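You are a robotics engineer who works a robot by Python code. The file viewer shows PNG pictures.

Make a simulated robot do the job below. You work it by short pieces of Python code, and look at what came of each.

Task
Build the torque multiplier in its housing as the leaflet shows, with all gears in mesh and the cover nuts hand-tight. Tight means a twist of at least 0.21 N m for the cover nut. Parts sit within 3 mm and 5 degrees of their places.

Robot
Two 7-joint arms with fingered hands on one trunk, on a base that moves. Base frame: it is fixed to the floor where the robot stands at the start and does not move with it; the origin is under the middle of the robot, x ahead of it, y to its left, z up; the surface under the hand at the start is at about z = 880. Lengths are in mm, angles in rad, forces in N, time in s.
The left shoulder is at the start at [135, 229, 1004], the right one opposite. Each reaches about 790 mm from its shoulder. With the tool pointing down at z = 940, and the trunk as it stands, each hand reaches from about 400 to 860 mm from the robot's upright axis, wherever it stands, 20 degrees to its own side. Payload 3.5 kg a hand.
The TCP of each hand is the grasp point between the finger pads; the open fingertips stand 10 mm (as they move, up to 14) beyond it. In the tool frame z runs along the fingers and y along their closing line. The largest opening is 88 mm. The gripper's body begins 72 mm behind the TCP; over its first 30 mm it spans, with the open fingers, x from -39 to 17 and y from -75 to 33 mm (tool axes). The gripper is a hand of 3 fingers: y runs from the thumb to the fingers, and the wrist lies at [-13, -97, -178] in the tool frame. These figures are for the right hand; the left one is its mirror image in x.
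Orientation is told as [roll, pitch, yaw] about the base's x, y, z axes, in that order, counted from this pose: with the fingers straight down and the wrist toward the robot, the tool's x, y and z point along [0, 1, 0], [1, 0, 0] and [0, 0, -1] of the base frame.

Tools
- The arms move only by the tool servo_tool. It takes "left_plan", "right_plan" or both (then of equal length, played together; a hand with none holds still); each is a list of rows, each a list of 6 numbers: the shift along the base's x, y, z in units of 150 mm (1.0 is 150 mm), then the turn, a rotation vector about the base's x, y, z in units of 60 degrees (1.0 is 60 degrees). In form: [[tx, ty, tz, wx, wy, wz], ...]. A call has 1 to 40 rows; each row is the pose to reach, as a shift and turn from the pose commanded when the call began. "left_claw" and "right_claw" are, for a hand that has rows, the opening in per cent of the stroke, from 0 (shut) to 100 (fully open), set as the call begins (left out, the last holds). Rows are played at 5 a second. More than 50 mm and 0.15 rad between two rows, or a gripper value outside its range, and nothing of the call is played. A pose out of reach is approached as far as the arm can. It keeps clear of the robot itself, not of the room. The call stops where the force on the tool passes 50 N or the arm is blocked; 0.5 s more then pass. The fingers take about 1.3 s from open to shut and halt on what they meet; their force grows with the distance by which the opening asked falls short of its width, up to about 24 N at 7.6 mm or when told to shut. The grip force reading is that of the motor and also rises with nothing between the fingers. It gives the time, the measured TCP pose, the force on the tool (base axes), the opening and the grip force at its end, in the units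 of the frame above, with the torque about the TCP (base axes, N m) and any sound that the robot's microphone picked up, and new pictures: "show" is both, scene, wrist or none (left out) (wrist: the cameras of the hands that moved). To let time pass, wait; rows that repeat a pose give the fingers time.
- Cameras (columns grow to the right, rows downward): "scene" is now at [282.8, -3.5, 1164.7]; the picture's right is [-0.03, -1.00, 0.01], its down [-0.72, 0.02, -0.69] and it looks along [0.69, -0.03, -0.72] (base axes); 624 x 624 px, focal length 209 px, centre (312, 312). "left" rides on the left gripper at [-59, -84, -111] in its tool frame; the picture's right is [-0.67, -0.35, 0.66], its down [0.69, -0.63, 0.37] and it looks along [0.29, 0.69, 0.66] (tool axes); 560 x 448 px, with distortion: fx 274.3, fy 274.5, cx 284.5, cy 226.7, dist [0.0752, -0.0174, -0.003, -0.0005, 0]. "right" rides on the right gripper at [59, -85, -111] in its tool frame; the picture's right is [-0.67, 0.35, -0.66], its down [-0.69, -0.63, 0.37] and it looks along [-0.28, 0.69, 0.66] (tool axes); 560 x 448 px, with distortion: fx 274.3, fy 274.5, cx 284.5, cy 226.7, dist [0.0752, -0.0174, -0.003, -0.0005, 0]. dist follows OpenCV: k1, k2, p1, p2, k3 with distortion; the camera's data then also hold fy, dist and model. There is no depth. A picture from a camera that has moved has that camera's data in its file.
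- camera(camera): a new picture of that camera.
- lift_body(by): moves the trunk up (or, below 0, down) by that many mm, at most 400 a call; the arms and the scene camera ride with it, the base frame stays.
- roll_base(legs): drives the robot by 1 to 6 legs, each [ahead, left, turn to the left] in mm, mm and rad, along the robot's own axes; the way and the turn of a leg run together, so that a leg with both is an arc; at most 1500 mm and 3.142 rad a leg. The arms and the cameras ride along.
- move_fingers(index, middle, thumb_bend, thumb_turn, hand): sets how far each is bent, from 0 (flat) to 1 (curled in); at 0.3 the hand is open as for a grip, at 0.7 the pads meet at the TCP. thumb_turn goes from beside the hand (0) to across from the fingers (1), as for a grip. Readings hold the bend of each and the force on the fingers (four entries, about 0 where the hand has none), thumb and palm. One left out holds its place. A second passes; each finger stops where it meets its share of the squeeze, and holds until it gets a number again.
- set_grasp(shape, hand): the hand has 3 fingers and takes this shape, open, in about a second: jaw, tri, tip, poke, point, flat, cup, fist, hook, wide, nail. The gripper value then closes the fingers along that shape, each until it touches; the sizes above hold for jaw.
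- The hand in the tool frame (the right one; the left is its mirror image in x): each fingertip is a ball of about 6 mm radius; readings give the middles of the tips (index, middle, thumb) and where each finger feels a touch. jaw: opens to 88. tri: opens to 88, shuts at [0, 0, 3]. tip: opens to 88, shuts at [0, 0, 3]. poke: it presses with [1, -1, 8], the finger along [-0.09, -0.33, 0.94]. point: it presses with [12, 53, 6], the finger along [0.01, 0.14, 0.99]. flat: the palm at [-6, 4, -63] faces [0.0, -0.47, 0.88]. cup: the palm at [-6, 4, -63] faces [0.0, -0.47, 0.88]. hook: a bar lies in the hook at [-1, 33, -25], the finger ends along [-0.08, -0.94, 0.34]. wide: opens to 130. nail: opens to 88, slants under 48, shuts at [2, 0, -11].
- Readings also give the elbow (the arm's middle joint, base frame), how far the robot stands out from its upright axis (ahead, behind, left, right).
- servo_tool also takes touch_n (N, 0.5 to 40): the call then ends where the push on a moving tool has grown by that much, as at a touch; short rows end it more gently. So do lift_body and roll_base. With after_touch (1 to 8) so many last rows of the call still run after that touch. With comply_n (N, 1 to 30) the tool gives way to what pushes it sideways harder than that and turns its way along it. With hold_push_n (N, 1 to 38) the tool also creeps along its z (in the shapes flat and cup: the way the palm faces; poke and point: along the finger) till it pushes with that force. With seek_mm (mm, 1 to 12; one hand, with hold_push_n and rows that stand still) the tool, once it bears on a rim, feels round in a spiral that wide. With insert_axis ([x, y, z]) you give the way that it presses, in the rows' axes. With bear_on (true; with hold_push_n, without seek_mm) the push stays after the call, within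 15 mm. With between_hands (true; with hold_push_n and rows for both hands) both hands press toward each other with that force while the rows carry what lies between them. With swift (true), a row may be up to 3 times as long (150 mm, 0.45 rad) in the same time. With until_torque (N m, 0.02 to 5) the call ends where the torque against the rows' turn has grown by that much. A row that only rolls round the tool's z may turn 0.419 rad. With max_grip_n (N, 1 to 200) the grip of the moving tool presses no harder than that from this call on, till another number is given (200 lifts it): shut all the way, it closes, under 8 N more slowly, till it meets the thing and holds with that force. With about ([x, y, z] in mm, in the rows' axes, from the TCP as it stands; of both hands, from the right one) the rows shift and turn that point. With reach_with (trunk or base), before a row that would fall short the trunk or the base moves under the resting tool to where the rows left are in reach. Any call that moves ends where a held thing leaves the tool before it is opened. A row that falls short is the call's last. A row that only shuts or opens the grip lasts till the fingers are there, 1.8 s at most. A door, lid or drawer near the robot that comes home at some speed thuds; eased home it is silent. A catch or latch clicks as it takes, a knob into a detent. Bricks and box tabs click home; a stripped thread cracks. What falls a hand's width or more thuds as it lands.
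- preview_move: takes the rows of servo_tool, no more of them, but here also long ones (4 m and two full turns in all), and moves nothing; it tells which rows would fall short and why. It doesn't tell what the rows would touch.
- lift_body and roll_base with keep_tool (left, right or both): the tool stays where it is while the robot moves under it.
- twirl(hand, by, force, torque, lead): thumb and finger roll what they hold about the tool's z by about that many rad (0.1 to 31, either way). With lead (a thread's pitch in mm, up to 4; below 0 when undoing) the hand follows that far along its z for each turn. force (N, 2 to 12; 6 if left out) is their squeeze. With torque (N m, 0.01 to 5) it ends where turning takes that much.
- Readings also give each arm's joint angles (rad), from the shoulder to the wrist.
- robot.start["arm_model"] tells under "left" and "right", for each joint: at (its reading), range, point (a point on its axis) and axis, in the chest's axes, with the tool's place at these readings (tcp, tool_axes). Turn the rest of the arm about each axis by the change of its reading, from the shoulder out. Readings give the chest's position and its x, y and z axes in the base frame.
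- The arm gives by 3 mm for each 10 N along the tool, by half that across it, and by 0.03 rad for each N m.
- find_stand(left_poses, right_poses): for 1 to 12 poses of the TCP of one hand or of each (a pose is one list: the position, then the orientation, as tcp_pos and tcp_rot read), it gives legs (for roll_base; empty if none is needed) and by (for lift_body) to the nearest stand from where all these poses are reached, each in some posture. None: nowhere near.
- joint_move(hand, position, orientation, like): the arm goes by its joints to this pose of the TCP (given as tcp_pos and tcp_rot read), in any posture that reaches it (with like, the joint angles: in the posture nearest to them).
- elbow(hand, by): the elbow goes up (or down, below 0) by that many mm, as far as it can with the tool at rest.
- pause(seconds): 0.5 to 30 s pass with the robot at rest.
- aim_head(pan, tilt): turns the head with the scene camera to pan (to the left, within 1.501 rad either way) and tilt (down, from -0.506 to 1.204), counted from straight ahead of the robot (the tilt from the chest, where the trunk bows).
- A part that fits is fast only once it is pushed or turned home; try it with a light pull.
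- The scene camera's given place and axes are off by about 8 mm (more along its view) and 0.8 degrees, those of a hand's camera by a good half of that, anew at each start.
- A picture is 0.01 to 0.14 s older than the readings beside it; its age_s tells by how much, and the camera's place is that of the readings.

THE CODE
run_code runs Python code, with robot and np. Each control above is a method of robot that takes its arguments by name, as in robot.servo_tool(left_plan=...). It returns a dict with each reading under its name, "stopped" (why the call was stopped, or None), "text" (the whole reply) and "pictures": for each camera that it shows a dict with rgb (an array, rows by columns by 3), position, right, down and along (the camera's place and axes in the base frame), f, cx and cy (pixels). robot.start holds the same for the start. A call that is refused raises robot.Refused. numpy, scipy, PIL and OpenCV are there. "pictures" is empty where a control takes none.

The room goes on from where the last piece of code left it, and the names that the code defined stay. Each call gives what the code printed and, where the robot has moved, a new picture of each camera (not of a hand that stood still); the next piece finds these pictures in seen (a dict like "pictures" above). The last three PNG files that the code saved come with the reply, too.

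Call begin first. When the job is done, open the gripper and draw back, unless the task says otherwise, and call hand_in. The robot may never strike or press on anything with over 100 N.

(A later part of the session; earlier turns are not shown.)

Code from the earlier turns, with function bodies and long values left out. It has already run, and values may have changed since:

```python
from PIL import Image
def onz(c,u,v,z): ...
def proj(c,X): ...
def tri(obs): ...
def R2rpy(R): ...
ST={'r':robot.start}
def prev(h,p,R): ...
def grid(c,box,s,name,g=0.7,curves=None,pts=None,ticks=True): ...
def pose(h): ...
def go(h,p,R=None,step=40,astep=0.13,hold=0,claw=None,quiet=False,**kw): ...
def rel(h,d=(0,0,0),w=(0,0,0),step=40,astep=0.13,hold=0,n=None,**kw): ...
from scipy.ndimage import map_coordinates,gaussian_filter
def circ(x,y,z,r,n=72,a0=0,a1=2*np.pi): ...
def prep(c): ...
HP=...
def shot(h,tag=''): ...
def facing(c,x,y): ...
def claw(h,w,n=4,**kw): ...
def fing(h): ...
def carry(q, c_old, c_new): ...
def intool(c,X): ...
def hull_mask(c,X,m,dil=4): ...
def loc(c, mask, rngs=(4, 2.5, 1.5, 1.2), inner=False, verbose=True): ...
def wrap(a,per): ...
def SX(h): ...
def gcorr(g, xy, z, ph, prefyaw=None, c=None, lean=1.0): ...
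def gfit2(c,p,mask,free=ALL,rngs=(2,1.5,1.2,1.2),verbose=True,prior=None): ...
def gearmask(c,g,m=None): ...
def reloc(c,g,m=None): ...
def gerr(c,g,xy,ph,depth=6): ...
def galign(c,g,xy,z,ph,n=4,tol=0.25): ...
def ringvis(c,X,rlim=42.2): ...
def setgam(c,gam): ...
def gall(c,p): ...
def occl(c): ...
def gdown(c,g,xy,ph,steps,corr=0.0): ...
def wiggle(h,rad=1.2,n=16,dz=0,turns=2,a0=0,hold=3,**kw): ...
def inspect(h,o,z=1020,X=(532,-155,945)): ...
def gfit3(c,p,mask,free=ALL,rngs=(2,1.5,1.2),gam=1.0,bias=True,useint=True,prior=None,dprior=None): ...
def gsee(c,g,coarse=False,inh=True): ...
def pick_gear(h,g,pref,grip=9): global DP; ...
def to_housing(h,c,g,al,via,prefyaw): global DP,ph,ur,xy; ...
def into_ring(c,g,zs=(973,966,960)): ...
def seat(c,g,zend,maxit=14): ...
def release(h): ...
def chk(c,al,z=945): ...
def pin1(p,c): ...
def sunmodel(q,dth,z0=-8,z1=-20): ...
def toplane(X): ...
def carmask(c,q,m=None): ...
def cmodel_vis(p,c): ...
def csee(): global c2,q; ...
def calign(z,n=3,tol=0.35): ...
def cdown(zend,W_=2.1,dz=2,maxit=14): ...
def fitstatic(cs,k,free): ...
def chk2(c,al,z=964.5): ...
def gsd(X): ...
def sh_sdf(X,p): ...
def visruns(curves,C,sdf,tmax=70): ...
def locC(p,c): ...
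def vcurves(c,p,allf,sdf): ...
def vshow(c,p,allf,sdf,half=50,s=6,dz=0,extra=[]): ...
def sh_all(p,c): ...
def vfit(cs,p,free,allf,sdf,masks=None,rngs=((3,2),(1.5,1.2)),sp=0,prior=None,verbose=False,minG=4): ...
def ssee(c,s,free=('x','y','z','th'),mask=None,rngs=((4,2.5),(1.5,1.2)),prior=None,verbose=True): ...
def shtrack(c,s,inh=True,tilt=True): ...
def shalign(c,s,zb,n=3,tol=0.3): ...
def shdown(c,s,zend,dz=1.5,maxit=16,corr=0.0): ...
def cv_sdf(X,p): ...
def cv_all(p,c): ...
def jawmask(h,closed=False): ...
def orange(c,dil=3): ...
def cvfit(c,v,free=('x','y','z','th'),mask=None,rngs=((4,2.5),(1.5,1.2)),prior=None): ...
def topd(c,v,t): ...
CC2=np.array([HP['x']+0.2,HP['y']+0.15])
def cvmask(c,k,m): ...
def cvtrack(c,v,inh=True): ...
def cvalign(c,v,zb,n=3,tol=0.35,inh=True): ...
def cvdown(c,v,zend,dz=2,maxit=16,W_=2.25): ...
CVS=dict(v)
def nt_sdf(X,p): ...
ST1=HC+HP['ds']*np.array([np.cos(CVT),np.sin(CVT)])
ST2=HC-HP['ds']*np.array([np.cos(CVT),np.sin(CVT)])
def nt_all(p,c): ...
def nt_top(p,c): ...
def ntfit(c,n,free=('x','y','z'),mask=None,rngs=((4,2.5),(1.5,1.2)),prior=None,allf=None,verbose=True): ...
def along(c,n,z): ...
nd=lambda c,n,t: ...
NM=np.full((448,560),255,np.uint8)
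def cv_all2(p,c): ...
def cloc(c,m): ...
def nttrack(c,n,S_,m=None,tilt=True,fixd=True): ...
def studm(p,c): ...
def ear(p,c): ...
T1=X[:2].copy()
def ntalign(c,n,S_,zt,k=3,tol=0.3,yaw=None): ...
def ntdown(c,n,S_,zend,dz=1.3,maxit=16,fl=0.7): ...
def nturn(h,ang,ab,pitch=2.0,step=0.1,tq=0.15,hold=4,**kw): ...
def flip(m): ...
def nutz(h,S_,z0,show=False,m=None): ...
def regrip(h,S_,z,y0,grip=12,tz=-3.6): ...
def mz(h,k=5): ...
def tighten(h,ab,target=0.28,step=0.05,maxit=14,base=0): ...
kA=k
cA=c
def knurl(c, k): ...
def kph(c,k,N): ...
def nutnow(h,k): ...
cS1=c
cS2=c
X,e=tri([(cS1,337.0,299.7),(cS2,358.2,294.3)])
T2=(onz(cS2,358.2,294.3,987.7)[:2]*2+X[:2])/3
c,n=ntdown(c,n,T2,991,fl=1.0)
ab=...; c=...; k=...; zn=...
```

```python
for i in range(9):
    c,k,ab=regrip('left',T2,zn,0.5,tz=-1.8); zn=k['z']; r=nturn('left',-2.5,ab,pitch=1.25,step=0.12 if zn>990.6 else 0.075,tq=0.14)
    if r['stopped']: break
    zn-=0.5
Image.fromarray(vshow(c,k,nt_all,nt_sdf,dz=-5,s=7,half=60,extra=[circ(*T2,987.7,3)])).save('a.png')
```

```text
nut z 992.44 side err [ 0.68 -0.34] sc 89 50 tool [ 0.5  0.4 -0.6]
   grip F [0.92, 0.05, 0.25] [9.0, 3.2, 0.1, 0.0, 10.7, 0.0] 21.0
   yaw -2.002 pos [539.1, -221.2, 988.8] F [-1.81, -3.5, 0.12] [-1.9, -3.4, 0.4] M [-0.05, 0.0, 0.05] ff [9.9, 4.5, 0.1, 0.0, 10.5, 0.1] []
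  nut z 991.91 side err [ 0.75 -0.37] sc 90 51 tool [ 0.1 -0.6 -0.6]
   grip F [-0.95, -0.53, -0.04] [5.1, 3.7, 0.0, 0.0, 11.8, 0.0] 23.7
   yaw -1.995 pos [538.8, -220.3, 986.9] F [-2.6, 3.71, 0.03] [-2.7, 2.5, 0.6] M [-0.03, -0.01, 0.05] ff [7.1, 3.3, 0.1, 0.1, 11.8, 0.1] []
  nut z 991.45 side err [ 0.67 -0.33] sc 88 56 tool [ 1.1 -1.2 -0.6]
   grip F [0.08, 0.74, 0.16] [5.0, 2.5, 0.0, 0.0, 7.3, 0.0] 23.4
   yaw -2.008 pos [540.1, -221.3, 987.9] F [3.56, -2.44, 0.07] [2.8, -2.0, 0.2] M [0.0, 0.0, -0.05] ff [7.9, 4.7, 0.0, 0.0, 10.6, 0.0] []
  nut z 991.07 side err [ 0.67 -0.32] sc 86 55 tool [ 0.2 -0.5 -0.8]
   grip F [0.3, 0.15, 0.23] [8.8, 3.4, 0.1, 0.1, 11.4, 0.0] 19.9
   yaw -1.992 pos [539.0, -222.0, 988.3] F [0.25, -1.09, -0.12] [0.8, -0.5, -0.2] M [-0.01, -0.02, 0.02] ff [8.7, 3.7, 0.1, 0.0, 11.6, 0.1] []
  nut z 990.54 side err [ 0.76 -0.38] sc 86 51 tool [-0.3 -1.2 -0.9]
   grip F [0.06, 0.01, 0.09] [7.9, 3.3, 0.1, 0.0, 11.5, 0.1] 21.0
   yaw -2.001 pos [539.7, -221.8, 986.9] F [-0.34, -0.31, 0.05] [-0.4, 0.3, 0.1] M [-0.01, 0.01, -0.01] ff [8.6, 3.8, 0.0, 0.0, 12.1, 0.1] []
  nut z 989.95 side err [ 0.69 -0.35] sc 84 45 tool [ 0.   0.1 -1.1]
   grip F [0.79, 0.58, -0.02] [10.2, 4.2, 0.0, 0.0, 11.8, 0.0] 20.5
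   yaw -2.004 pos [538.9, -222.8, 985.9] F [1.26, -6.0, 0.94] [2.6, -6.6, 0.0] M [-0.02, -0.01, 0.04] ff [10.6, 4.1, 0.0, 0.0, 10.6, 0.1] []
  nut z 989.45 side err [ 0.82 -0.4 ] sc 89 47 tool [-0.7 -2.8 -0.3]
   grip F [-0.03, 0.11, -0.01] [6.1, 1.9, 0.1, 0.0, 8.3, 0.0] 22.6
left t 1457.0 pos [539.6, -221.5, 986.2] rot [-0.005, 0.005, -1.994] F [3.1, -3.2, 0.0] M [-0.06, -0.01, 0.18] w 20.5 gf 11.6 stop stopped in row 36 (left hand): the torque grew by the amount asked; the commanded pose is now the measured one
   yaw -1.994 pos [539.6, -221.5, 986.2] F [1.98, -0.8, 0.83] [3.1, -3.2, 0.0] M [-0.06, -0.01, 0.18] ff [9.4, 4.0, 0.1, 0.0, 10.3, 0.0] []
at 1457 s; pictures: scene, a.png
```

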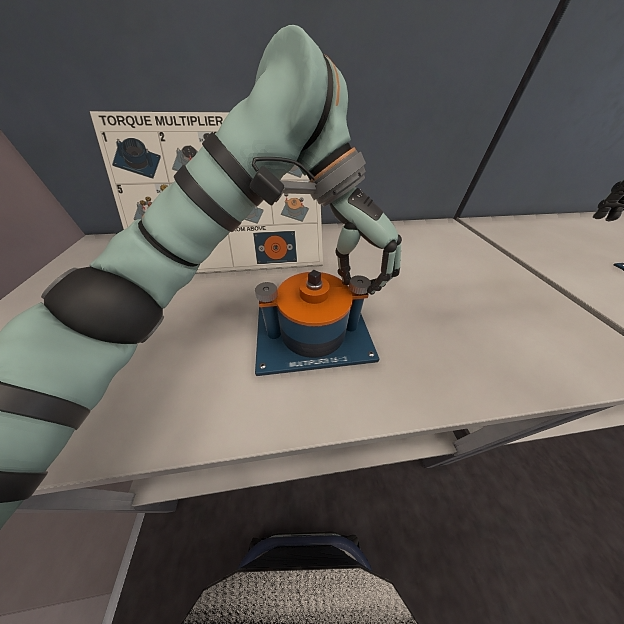

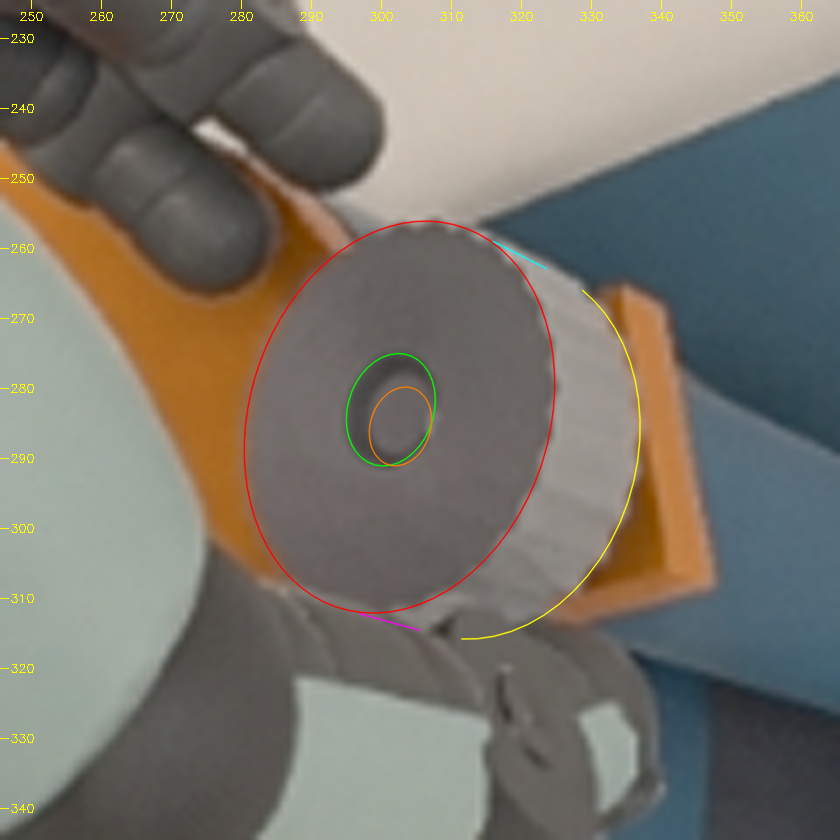

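```python
c,k,ab=regrip('left',T2,988.9,-0.6,grip=20,tz=-2.2); kB=k; cB=c
print(mz('left',4)); fing('left')
for i in range(16):
    tq=tighten('left',ab,0.3,0.065,1)
    F=np.array(ST['r']['left_mean force'])
    if tq>0.29: break
    if np.hypot(*F[:2])>3.5: rel('left',np.r_[0.17*F[:2],0],hold=1,quiet=True)
c=shot('left'); Image.fromarray(np.hstack([vshow(cB,kB,nt_all,nt_sdf,dz=-5,s=7,half=55),grid(c,(245,225,355,335),7,None,0.6)])).save('a.png')
```

```text
nut z 989.87 side err [ 0.   -0.29] sc 84 48 tool [-0.8 -2.3 -2.7]
   grip F [0.82, -0.38, 0.33] [12.6, 5.6, 0.0, 0.1, 17.9, 0.0] 18.7
(array([-0.01, -0.02,  0.03]), array([ 1.99, -0.11,  0.73]), [])
  tips [[-6.6, 16.3, 4.6], [9.0, 14.3, 3.2], [0.2, -19.3, 2.1]] ff [12.6, 5.6, 0.0, 0.0, 17.9, 0.0] w 18.7 gf 20.3 meanF [1.93, -0.13, 0.69]
  yaw -0.661 torque 0.083 M [-0.02 -0.03  0.08] F [ 2.1  1.4 -0.1] ff [13.7, 6.5, 0.0, 0.1, 19.7, 0.0] w 19.4 []
  yaw -0.724 torque 0.174 M [-0.03 -0.02  0.17] F [ 2.9 -0.2  0.2] ff [14.4, 6.6, 0.0, 0.0, 18.8, 0.0] w 19.4 []
  yaw -0.788 torque 0.182 M [-0.03 -0.06  0.18] F [2.4 0.2 0. ] ff [14.1, 8.1, 0.1, 0.1, 19.8, 0.1] w 19.4 []
  yaw -0.855 torque 0.192 M [-0.02 -0.05  0.19] F [3. 0. 0.] ff [14.1, 8.4, 0.0, 0.0, 19.8, 0.1] w 19.4 []
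  yaw -0.922 torque 0.195 M [-0.02 -0.02  0.19] F [ 3.4  0.1 -0.1] ff [14.0, 8.6, 0.0, 0.0, 19.8, 0.0] w 19.4 []
  yaw -0.98 torque 0.216 M [-0.03 -0.03  0.22] F [ 1.3 -0.1 -0. ] ff [13.6, 8.0, 0.0, 0.0, 20.0, 0.0] w 19.2 []
  yaw -1.045 torque 0.222 M [-0.02 -0.02  0.22] F [2.2 0.  0.1] ff [13.6, 8.4, 0.1, 0.0, 20.0, 0.0] w 19.2 []
  yaw -1.115 torque 0.144 M [-0.01  0.    0.15] F [-1.2  0.   0. ] ff [13.2, 7.0, 0.1, 0.1, 20.6, 0.0] w 18.9 []
  yaw -1.177 torque 0.158 M [-0.02 -0.02  0.16] F [ 1.2 -0.2  0.1] ff [13.0, 8.2, 0.1, 0.1, 20.0, 0.0] w 19.0 []
  yaw -1.248 torque 0.074 M [-0.02 -0.02  0.08] F [-1.6 -0.3 -0. ] ff [17.2, 9.0, 0.0, 0.0, 20.2, 0.0] w 19.2 []
  yaw -1.307 torque 0.169 M [-0.03  0.02  0.17] F [-2.5  0.6 -0.1] ff [13.8, 8.5, 0.0, 0.0, 20.9, 0.0] w 19.3 []
  yaw -1.374 torque 0.168 M [-0.02  0.02  0.17] F [-4.7  1.6  0. ] ff [13.6, 6.8, 0.0, 0.0, 21.5, 0.1] w 18.8 []
  yaw -1.437 torque 0.174 M [-0.03 -0.02  0.18] F [-1.7  0.4  0. ] ff [13.6, 8.6, 0.0, 0.0, 21.0, 0.1] w 18.8 []
  yaw -1.504 torque 0.2 M [-0.03 -0.    0.2 ] F [-1.4  0.5 -0. ] ff [11.7, 7.5, 0.0, 0.0, 20.7, 0.1] w 18.8 []
  yaw -1.569 torque 0.204 M [-0.03  0.01  0.2 ] F [-1.8  0.6 -0. ] ff [12.1, 7.6, 0.0, 0.1, 20.6, 0.1] w 18.8 []
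  yaw -1.631 torque 0.199 M [-0.03 -0.01  0.2 ] F [-2.   0.6 -0.2] ff [12.4, 7.4, 0.0, 0.0, 20.7, 0.0] w 18.8 []
at 1515 s; pictures: scene, left, a.png
```

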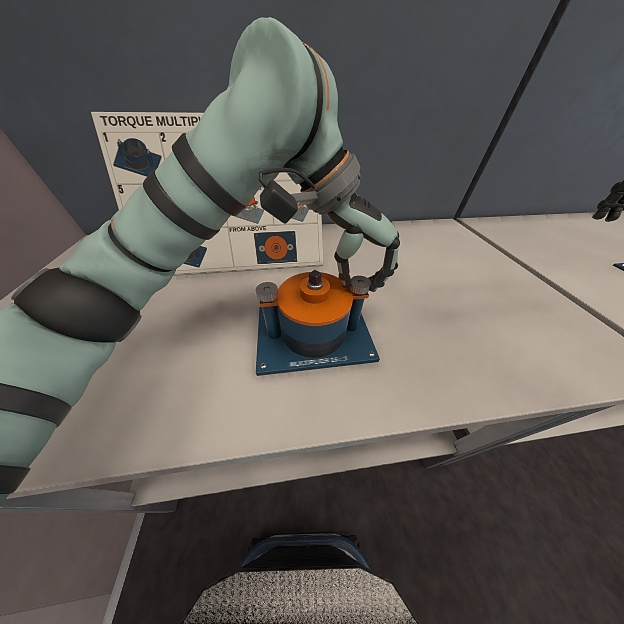

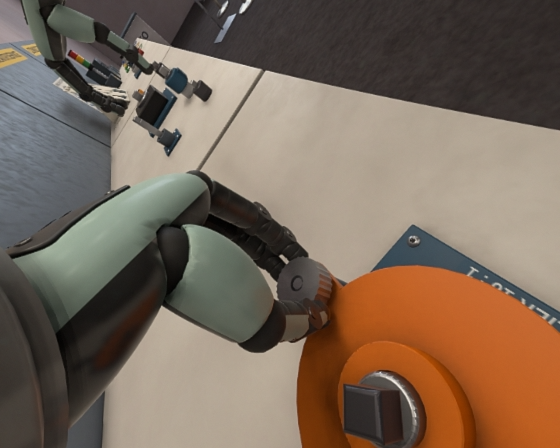

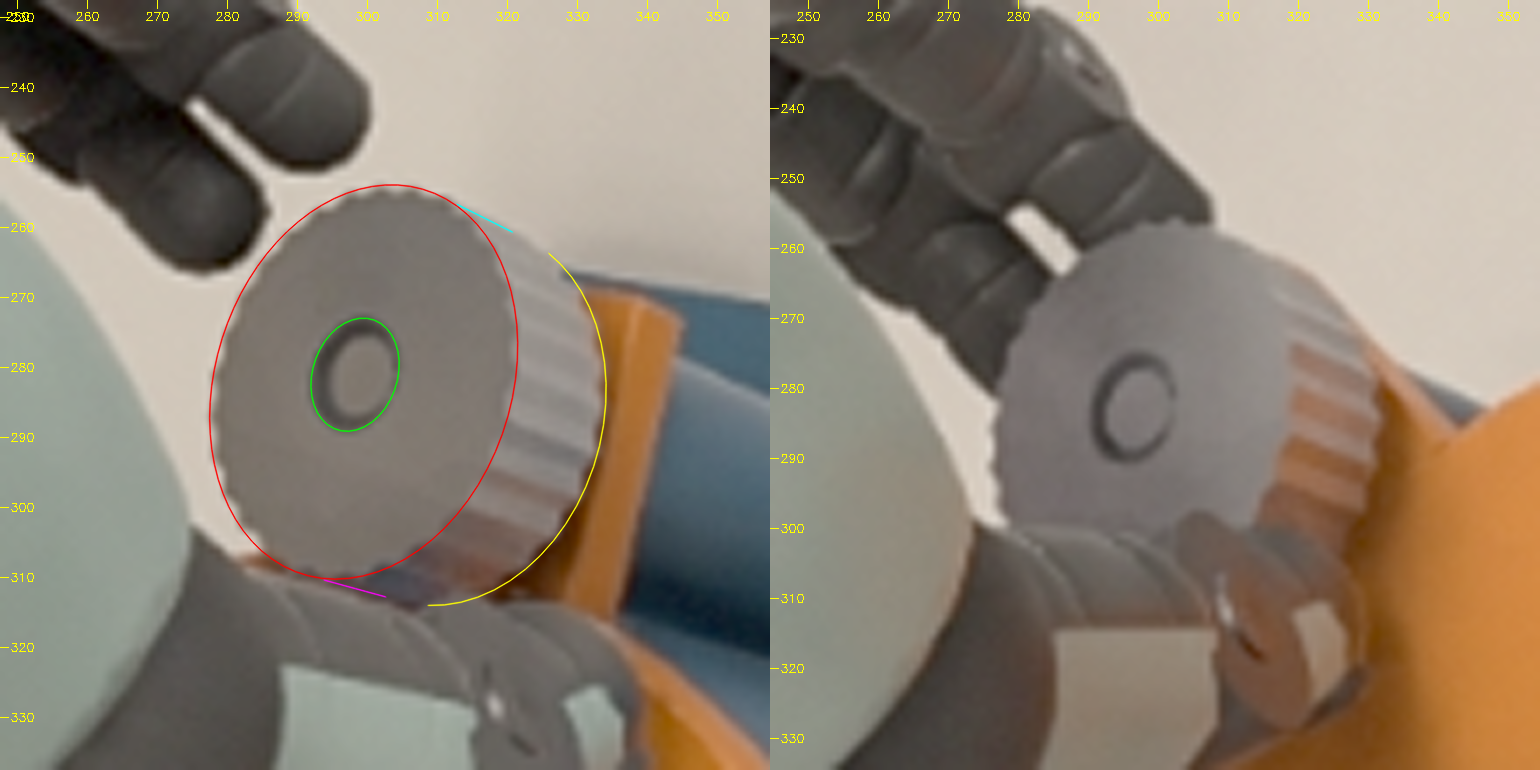

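```python
def outline(c,k):
    # radial edge of the top face on the far half, against the nut's angle in the base frame
    a0=facing(c,k['x'],k['y']); a=a0+np.radians(np.arange(0,360,0.75)); rr=np.arange(13.2,16.6,0.1); F=prep(c)
    P=np.stack([k['x']+rr[None]*np.cos(a)[:,None],k['y']+rr[None]*np.sin(a)[:,None],np.full((len(a),len(rr)),k['z'])],-1); u=proj(c,P.reshape(-1,3))
    V=np.stack([map_coordinates(c['rgb'][...,i].astype(float),[u[:,1],u[:,0]],order=3).reshape(P.shape[:2]) for i in range(3)],-1)
    d=V[:,-4:].mean(1)-V[:,:4].mean(1); con=np.linalg.norm(d,axis=1); t=((V-V[:,:4].mean(1)[:,None])*d[:,None]).sum(-1)/(con[:,None]**2+1e-6)
    r=16.6-np.clip(t,0,1).sum(1)*0.1; w=(con>25)*1.0; r=r-gaussian_filter(r*w,8,mode='wrap')/(gaussian_filter(w,8,mode='wrap')+1e-6); return a,np.clip(r,-.4,.4)*w,w
def oph(c,k,N):
    a,r,w=outline(c,k); z=(r*np.exp(-1j*N*a)).sum()/w.sum(); return round(-np.angle(z)/N,3),round(abs(z),3)
print([(N,oph(cB,kB,N)[1]) for N in range(22,42)]); print([(N,oph(cA,kA,N)[1]) for N in range(22,42)])
c,k,ab=regrip('left',T2,988.9,-0.5,grip=200,tz=-2.6); cB1,kB1=c,k
print(mz('left',3)); fing('left')
r=nturn('left',-1.1,ab,pitch=0,step=0.032,tq=0.28,hold=2); print(mz('left',4)); fing('left')
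c=shot('left'); Image.fromarray(np.hstack([vshow(cB1,kB1,nt_all,nt_sdf,dz=-5,s=7,half=55),grid(c,(245,225,355,335),7,None,0.6)])).save('a.png')
```

```text
[(22, np.float64(0.027)), (23, np.float64(0.037)), (24, np.float64(0.026)), (25, np.float64(0.009)), (26, np.float64(0.013)), (27, np.float64(0.023)), (28, np.float64(0.12)), (29, np.float64(0.001)), (30, np.float64(0.021)), (31, np.float64(0.02)), (32, np.float64(0.01)), (33, np.float64(0.012)), (34, np.float64(0.024)), (35, np.float64(0.016)), (36, np.float64(0.024)), (37, np.float64(0.006)), (38, np.float64(0.005)), (39, np.float64(0.004)), (40, np.float64(0.003)), (41, np.float64(0.005))]
[(22, np.float64(0.03)), (23, np.float64(0.009)), (24, np.float64(0.006)), (25, np.float64(0.019)), (26, np.float64(0.018)), (27, np.float64(0.048)), (28, np.float64(0.072)), (29, np.float64(0.037)), (30, np.float64(0.025)), (31, np.float64(0.003)), (32, np.float64(0.019)), (33, np.float64(0.021)), (34, np.float64(0.011)), (35, np.float64(0.011)), (36, np.float64(0.013)), (37, np.float64(0.007)), (38, np.float64(0.003)), (39, np.float64(0.017)), (40, np.float64(0.018)), (41, np.float64(0.005))]
  nut z 989.85 side err [ 0.05 -0.45] sc 77 49 tool [ 0.8 -2.1 -2.3]
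   grip F [-0.25, -0.2, -0.02] [13.5, 6.4, 0.0, 0.0, 20.9, 0.0] 20.9
(array([0.01, 0.  , 0.1 ]), array([-0.16,  0.42,  0.08]), [])
  tips [[-6.1, 17.3, 3.4], [9.0, 15.8, 2.9], [-0.9, -17.2, 2.5]] ff [13.5, 7.4, 0.0, 0.0, 21.2, 0.0] w 20.9 gf 24.2 meanF [-0.36, 0.52, -0.48]
left t 1533.1 pos [540.8, -221.4, 987.0] rot [0.0, 0.002, -1.427] F [3.0, 0.4, 1.0] M [0.0, -0.02, 0.31] w 20.2 gf 24.5 stop stopped in row 31 (left hand): the torque grew by the amount asked; the commanded pose is now the measured one
   yaw -1.427 pos [540.8, -221.4, 987.0] F None [3.0, 0.4, 1.0] M [0.0, -0.02, 0.31] ff [14.4, 10.5, 0.0, 0.0, 23.1, 0.1] []
(array([ 0.01, -0.01,  0.35]), array([2.41, 0.06, 0.06]), [])
  tips [[-3.6, 17.1, 2.9], [8.9, 14.4, 2.9], [-0.2, -19.4, 1.6]] ff [14.6, 10.5, 0.1, 0.0, 23.1, 0.0] w 20.3 gf 23.8 meanF [2.29, 0.14, -0.03]
at 1535 s; pictures: scene, left, a.png
```

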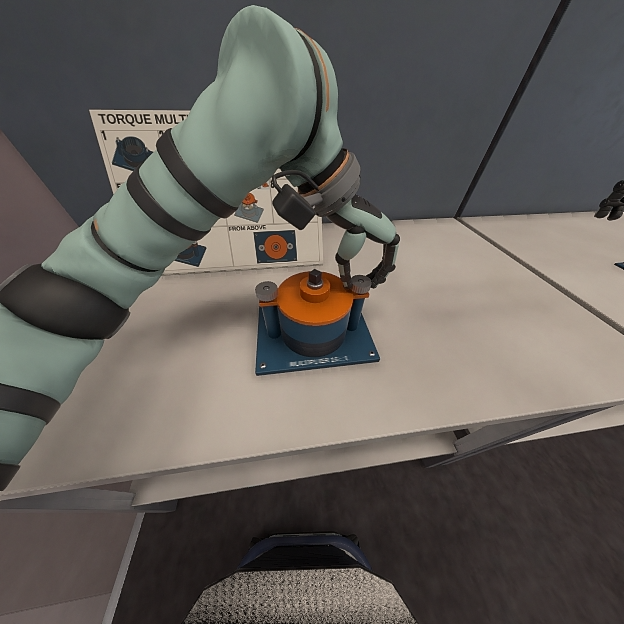

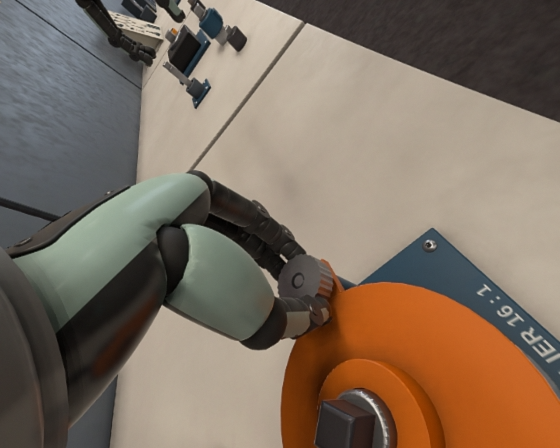

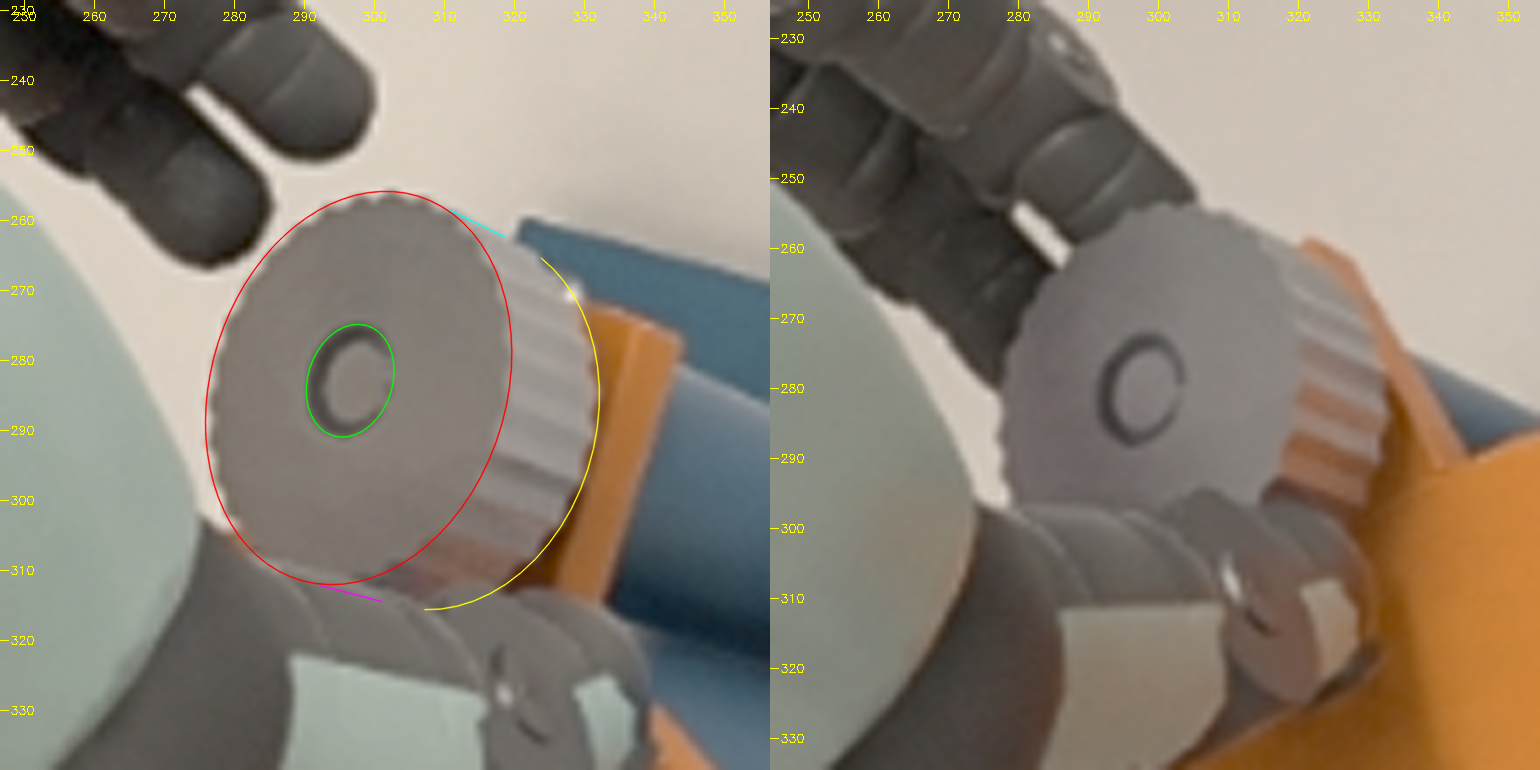

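```python
def proof(S_,y0,lim=0.24):
    c0,k0,ab=regrip('left',S_,988.9,y0,grip=200,tz=-2.6); y_start=ST['r']['left_tcp_rot'][2]
    tq=tighten('left',ab,lim,0.035,9); y_end=ST['r']['left_tcp_rot'][2]
    claw('left',42,6); go('left',pose('left')[0],[0,0,y0],hold=3,quiet=True); c1,k1=nutz('left',S_,k0['z'])
    p0,p1=oph(c0,k0,28),oph(c1,k1,28); print('wrist turned',round(y_end-y_start,3),'knurl before/after',p0,p1,'change',round(wrap(p1[0]-p0[0],2*np.pi/28),3))
    Image.fromarray(np.hstack([grid(c_,(262,240,347,325),9,None,0.6) for c_ in(c0,c1)])).save('a.png')
proof(T2,-0.5)
```

```text
nut z 989.86 side err [ 0.06 -0.55] sc 77 49 tool [-0.3 -1.4 -3.3]
   grip F [-0.53, -0.02, 0.07] [14.1, 7.8, 0.1, 0.1, 22.8, 0.0] 20.2
  yaw -0.528 torque 0.072 M [-0.01 -0.    0.07] F [-1.2  0.3  0. ] ff [14.2, 7.9, 0.0, 0.0, 22.8, 0.1] w 20.1 []
  yaw -0.562 torque 0.103 M [0.01 0.   0.1 ] F [-1.2  1.4 -0.1] ff [14.4, 8.4, 0.0, 0.0, 24.2, 0.0] w 19.9 []
  yaw -0.596 torque 0.225 M [ 0.04 -0.    0.22] F [-1.8  3.4 -0.3] ff [13.3, 8.8, 0.0, 0.0, 25.1, 0.0] w 18.9 []
  yaw -0.624 torque 0.311 M [ 0.01 -0.02  0.31] F [ 0.9  3.2 -0.1] ff [14.0, 11.2, 0.0, 0.0, 25.0, 0.0] w 19.2 []
  nut z 989.9 side err [ 0.05 -0.39] sc 72 51 tool [ 0.3 -1.5 -2.4]
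wrist turned -0.13 knurl before/after (np.float64(-0.048), np.float64(0.099)) (np.float64(-0.057), np.float64(0.104)) change -0.009
at 1558 s; pictures: scene, left, a.png
```

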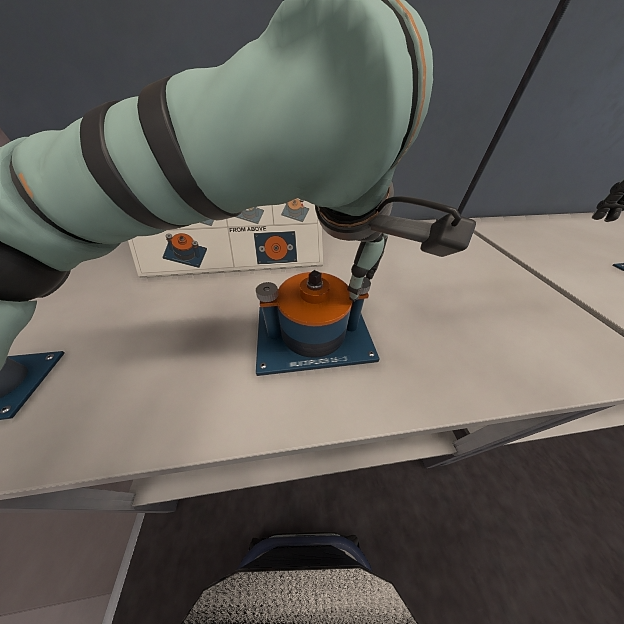

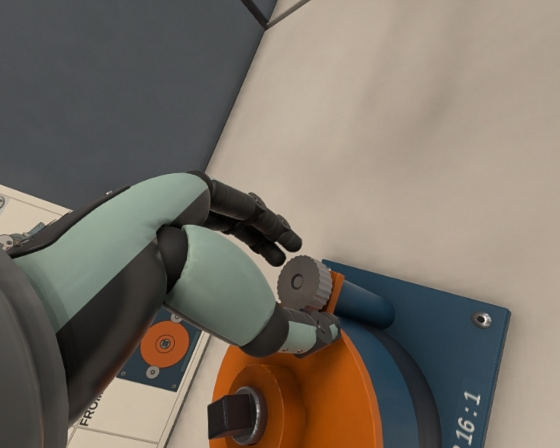

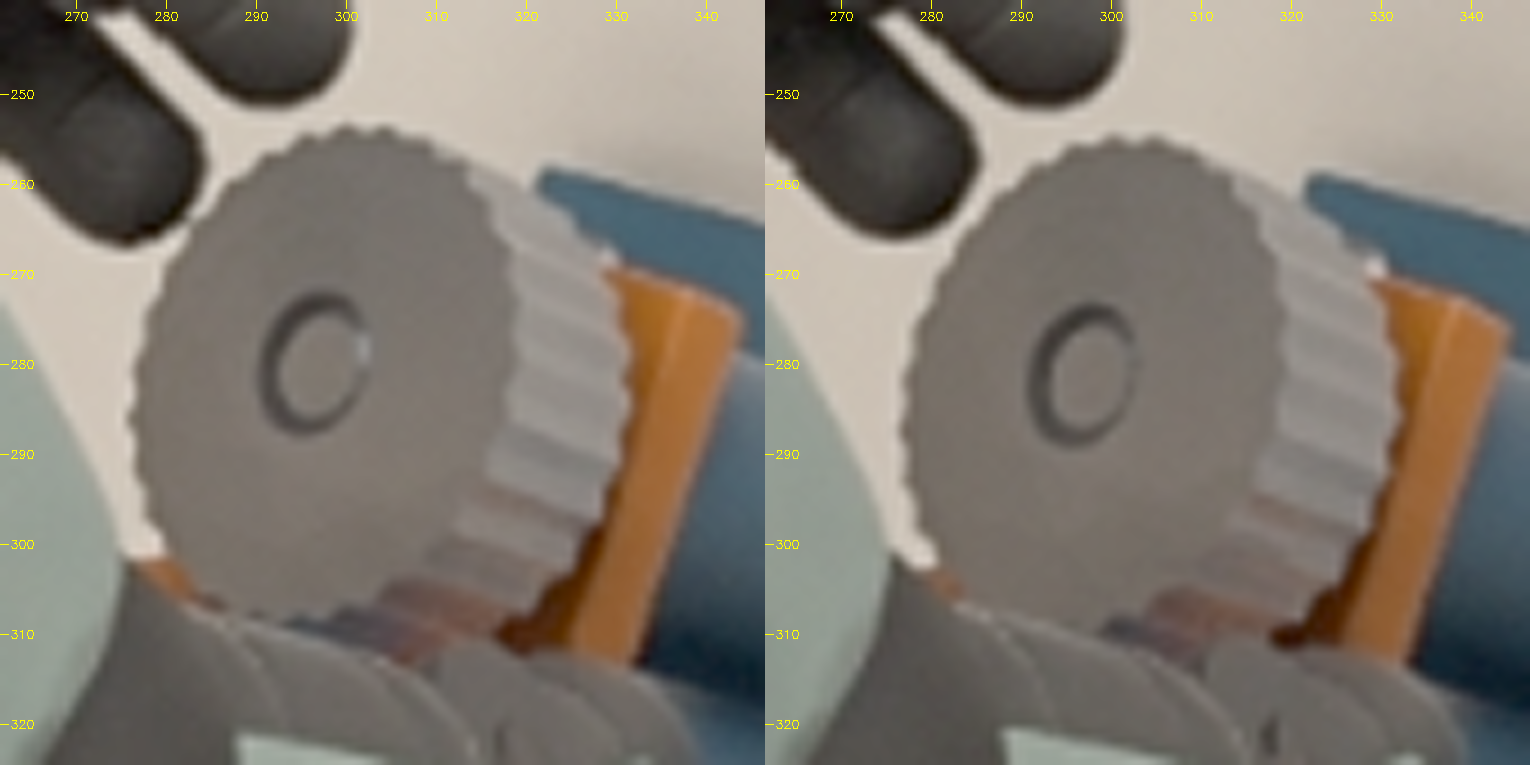

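```python
NUTS=[ST1,ST2]
rel('left',[0,0,30],step=6,touch_n=3,quiet=True); rel('left',[0,0,25],quiet=True)
print(prev('left',[T1[0],T1[1],986],[0,0,-0.3]).split('\n')[0])
go('left',[T1[0],T1[1]+1,1041],[0,0,-0.3],quiet=True); go('left',[T1[0],T1[1]+1,1008],[0,0,-0.3],step=10,hold=2,quiet=True,touch_n=3)
c,k=nutz('left',T1,988.9); d=c['R']@(intool(c,[k['x'],k['y'],k['z']])-np.array([0,-1.2,-2.6])); print(d)
rel('left',[d[0],d[1],0],hold=1,quiet=True); r=rel('left',[0,0,d[2]],step=5,hold=1,touch_n=3,quiet=True)
if not r['stopped']: proof(T1,-0.3)
```

```text
every row is in reach
  nut z 990.26 side err [ 0.17 -0.58] sc 95 124 tool [-2.4 -0.4 18.3]
[  0.07  -2.48 -20.89]
  nut z 990.07 side err [ 0.19 -0.62] sc 77 108 tool [-1.7 -2.  -3.8]
   grip F [-0.18, -0.67, 0.24] [15.8, 7.5, 0.1, 0.1, 22.5, 0.0] 20.1
  yaw -0.335 torque 0.11 M [ 0.02 -0.01  0.11] F [-1.4  0.4  0. ] ff [12.7, 7.4, 0.1, 0.0, 22.1, 0.1] w 19.5 []
  yaw -0.373 torque 0.042 M [-0.02 -0.03  0.05] F [-1.7 -1.7  0.2] ff [19.1, 8.8, 0.0, 0.0, 23.9, 0.1] w 19.9 []
  yaw -0.401 torque 0.124 M [-0.01 -0.04  0.13] F [-2.2 -2.5 -0.2] ff [12.9, 8.0, 0.1, 0.1, 23.6, 0.0] w 19.0 []
  yaw -0.445 torque 0.081 M [-0.04 -0.03  0.09] F [-3.6 -4.5  0. ] ff [20.7, 9.1, 0.0, 0.0, 18.7, 0.0] w 18.1 []
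  yaw -0.484 torque -0.152 M [-0.05  0.01 -0.13] F [ -8.4 -14.5   0.3] ff [18.1, 8.3, 0.0, 0.0, 19.2, 0.0] w 18.3 []
  yaw -0.522 torque -0.134 M [-0.05  0.01 -0.12] F [ -8.3 -14.2   0.1] ff [18.0, 8.4, 0.0, 0.1, 20.0, 0.0] w 18.5 []
  yaw -0.555 torque -0.102 M [-0.04  0.01 -0.08] F [ -8.1 -11.9   0. ] ff [16.8, 7.7, 0.0, 0.1, 19.5, 0.0] w 19.0 []
  yaw -0.587 torque -0.078 M [-0.02  0.02 -0.06] F [ -8.7 -11.   -0.1] ff [15.8, 7.6, 0.0, 0.1, 20.7, 0.0] w 18.5 []
  yaw -0.617 torque 0.009 M [-0.03  0.02  0.02] F [ -9.4 -11.3  -0.1] ff [15.8, 7.5, 0.0, 0.1, 22.5, 0.0] w 18.7 []
  nut z 990.19 side err [ 0.17 -0.53] sc 65 108 tool [ 0.1 -1.3 -2.7]
wrist turned -0.313 knurl before/after (np.float64(-0.044), np.float64(0.058)) (np.float64(-0.035), np.float64(0.048)) change 0.009
at 1602 s; pictures: scene, left, a.png
```

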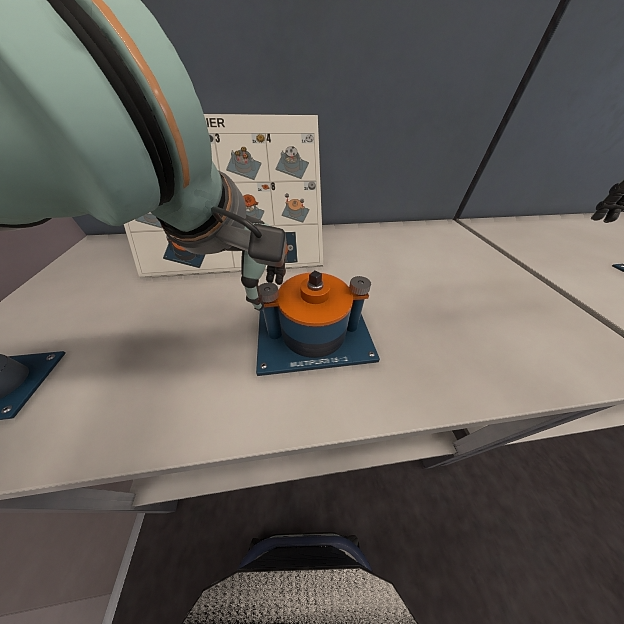

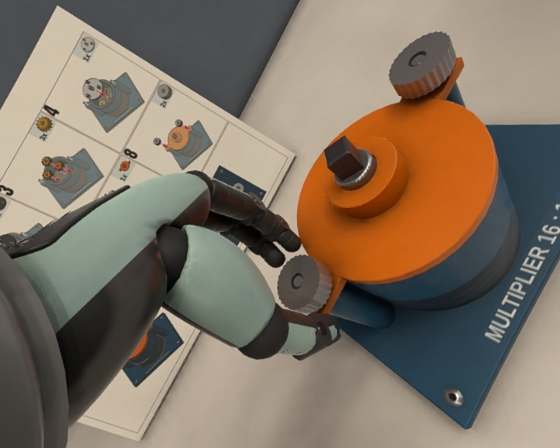

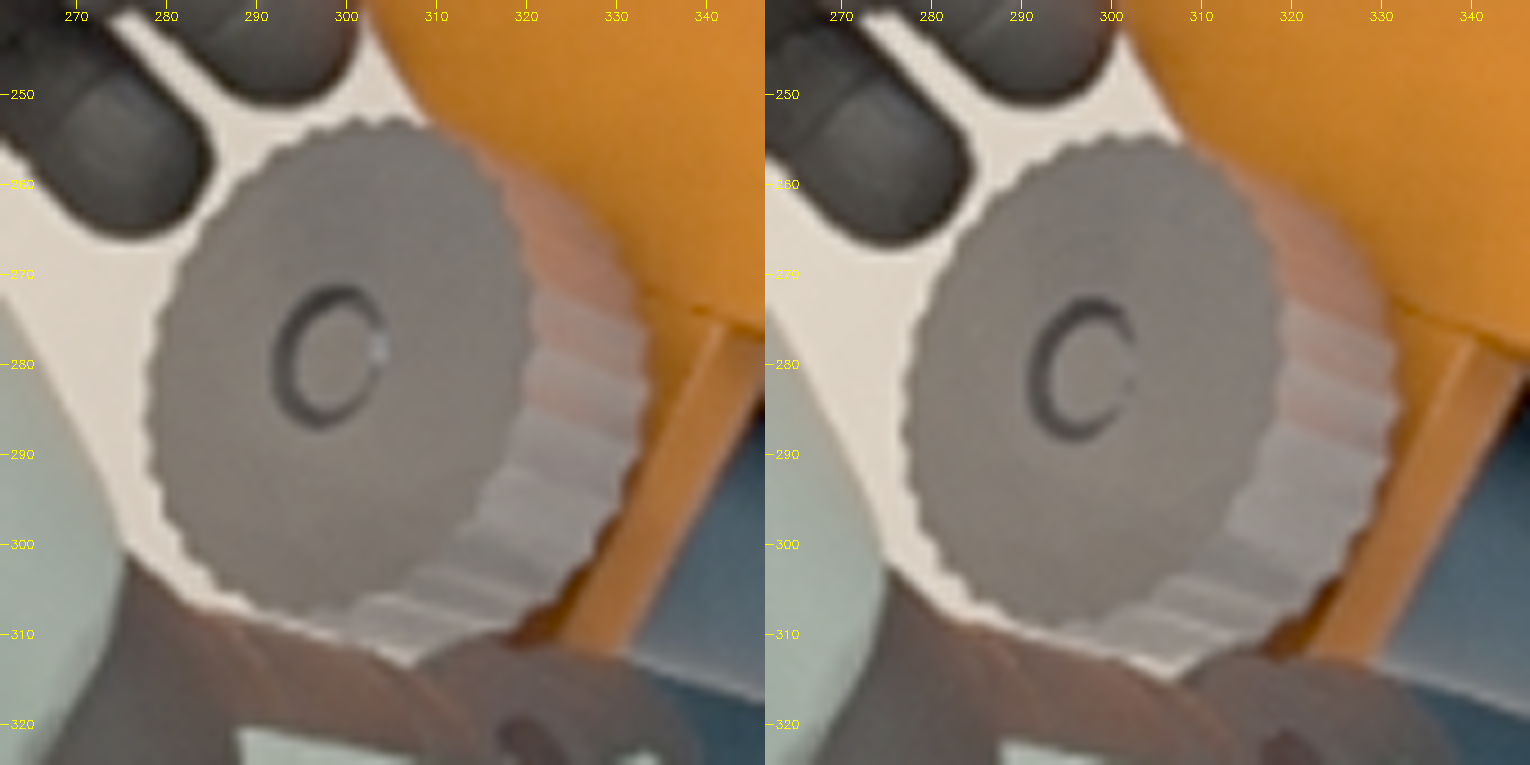

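```python
c0,k0=nutz('left',T1,989.5); k0=along(c0,k0,988.8); print(intool(c0,[k0['x'],k0['y'],k0['z']]))
t=np.array([-0.6,-1.2,-3.0]); rel('left',nd(c0,k0,t),hold=3,quiet=True,touch_n=3)
c0,k0=nutz('left',T1,989.5); ka=along(c0,k0,988.8); print(intool(c0,[ka['x'],ka['y'],ka['z']])); y0=R2rpy(c0['R'])[2]
claw('left',0,8,max_grip_n=19); print(mz('left',3)); fing('left')
r=nturn('left',-0.21,c0['R']@t,pitch=0,step=0.015,tq=0.25,hold=2); print(mz('left',4)); fing('left')
```

```text
nut z 990.12 side err [ 0.18 -0.57] sc 68 108 tool [ 0.1 -1.3 -2.6]
[ 0.76 -0.3  -1.31]
  nut z 990.04 side err [ 0.2  -0.64] sc 68 104 tool [-0.6 -1.8 -5.1]
[ 0.08 -0.89 -3.85]
(array([ 0.02, -0.01,  0.05]), array([-0.64, -0.48,  0.01]), [])
  tips [[-4.6, 17.7, 3.0], [9.4, 15.8, 3.2], [-0.1, -18.4, 1.4]] ff [8.5, 3.7, 0.0, 0.1, 11.9, 0.0] w 23.2 gf 13.6 meanF [-0.91, -0.38, -0.16]
   yaw -0.506 pos [525.4, -88.4, 985.8] F [1.86, 1.49, 0.19] [2.1, 2.2, -1.0] M [0.0, -0.06, 0.23] ff [11.5, 8.9, 0.0, 0.1, 17.2, 0.0] []
(array([-0.01, -0.03,  0.21]), array([-0.03, -0.1 , -0.04]), [])
  tips [[-4.6, 16.3, 2.6], [9.7, 15.7, 2.0], [0.3, -18.8, 1.6]] ff [11.2, 6.9, 0.0, 0.0, 18.0, 0.1] w 19.9 gf 18.3 meanF [-1.15, -0.72, 0.16]
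at 1615 s; pictures: scene, left
```

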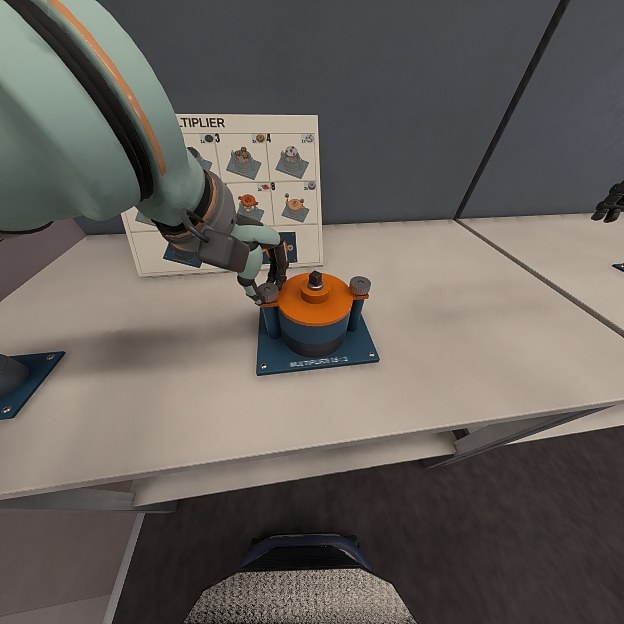

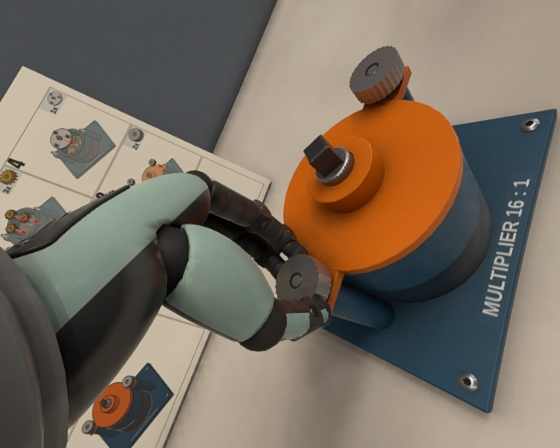

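```python
claw('left',42,6); go('left',pose('left')[0],[0,0,y0],hold=3,quiet=True); c1,k1=nutz('left',T1,989.5)
p0,p1=oph(c0,k0,28),oph(c1,k1,28); print(p0,p1,round(wrap(p1[0]-p0[0],2*np.pi/28),3), kph(c0,k0,28),kph(c1,k1,28))
Image.fromarray(np.hstack([grid(c_,(262,240,347,325),9,None,0.6) for c_ in(c0,c1)])).save('a.png')
for c_ in (cA,c1):
    m=hull_mask(c_,np.vstack([circ(*CC2,989,11.5),circ(*CC2,995,11.5),circ(*CC2,1008,9)]),NM,2)
    for S_ in (ST1,ST2): m=hull_mask(c_,np.vstack([circ(*S_,972,15.5),circ(*S_,990,15.5)]),m,2)
    v_,_=vfit([c_],CVS,('x','y','z','th','tx','ty'),cv_all2,cv_sdf,masks=[m]); cl=loc(c_,cvmask(c_,v_,m)); v_=carry(v_,c_,cl)
    print(np.round([v_['x']-HP['x'],v_['y']-HP['y'],v_['z']],2),np.degrees([v_['th'],v_['tx'],v_['ty']]))
```

```text
nut z 990.09 side err [ 0.19 -0.6 ] sc 67 109 tool [-0.7 -1.9 -4.6]
(np.float64(-0.043), np.float64(0.05)) (np.float64(-0.04), np.float64(0.048)) 0.003 (np.float64(-0.08794530727024912), np.float64(1.6042409549238126)) (np.float64(-0.08770765580274534), np.float64(1.3100161484606776))
   loc shift [0.26 0.41 0.29] sc 38 tcp [526.54 -90.35 986.36]
[  0.44  -0.29 966.39] [97.05 -0.32 -0.15]
   loc shift [-0.18  0.42 -0.36] sc 41 tcp [526.29 -89.28 985.17]
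[ -0.07  -0.21 966.1 ] [96.61  0.07 -0.12]
at 1618 s; pictures: scene, left, a.png
```

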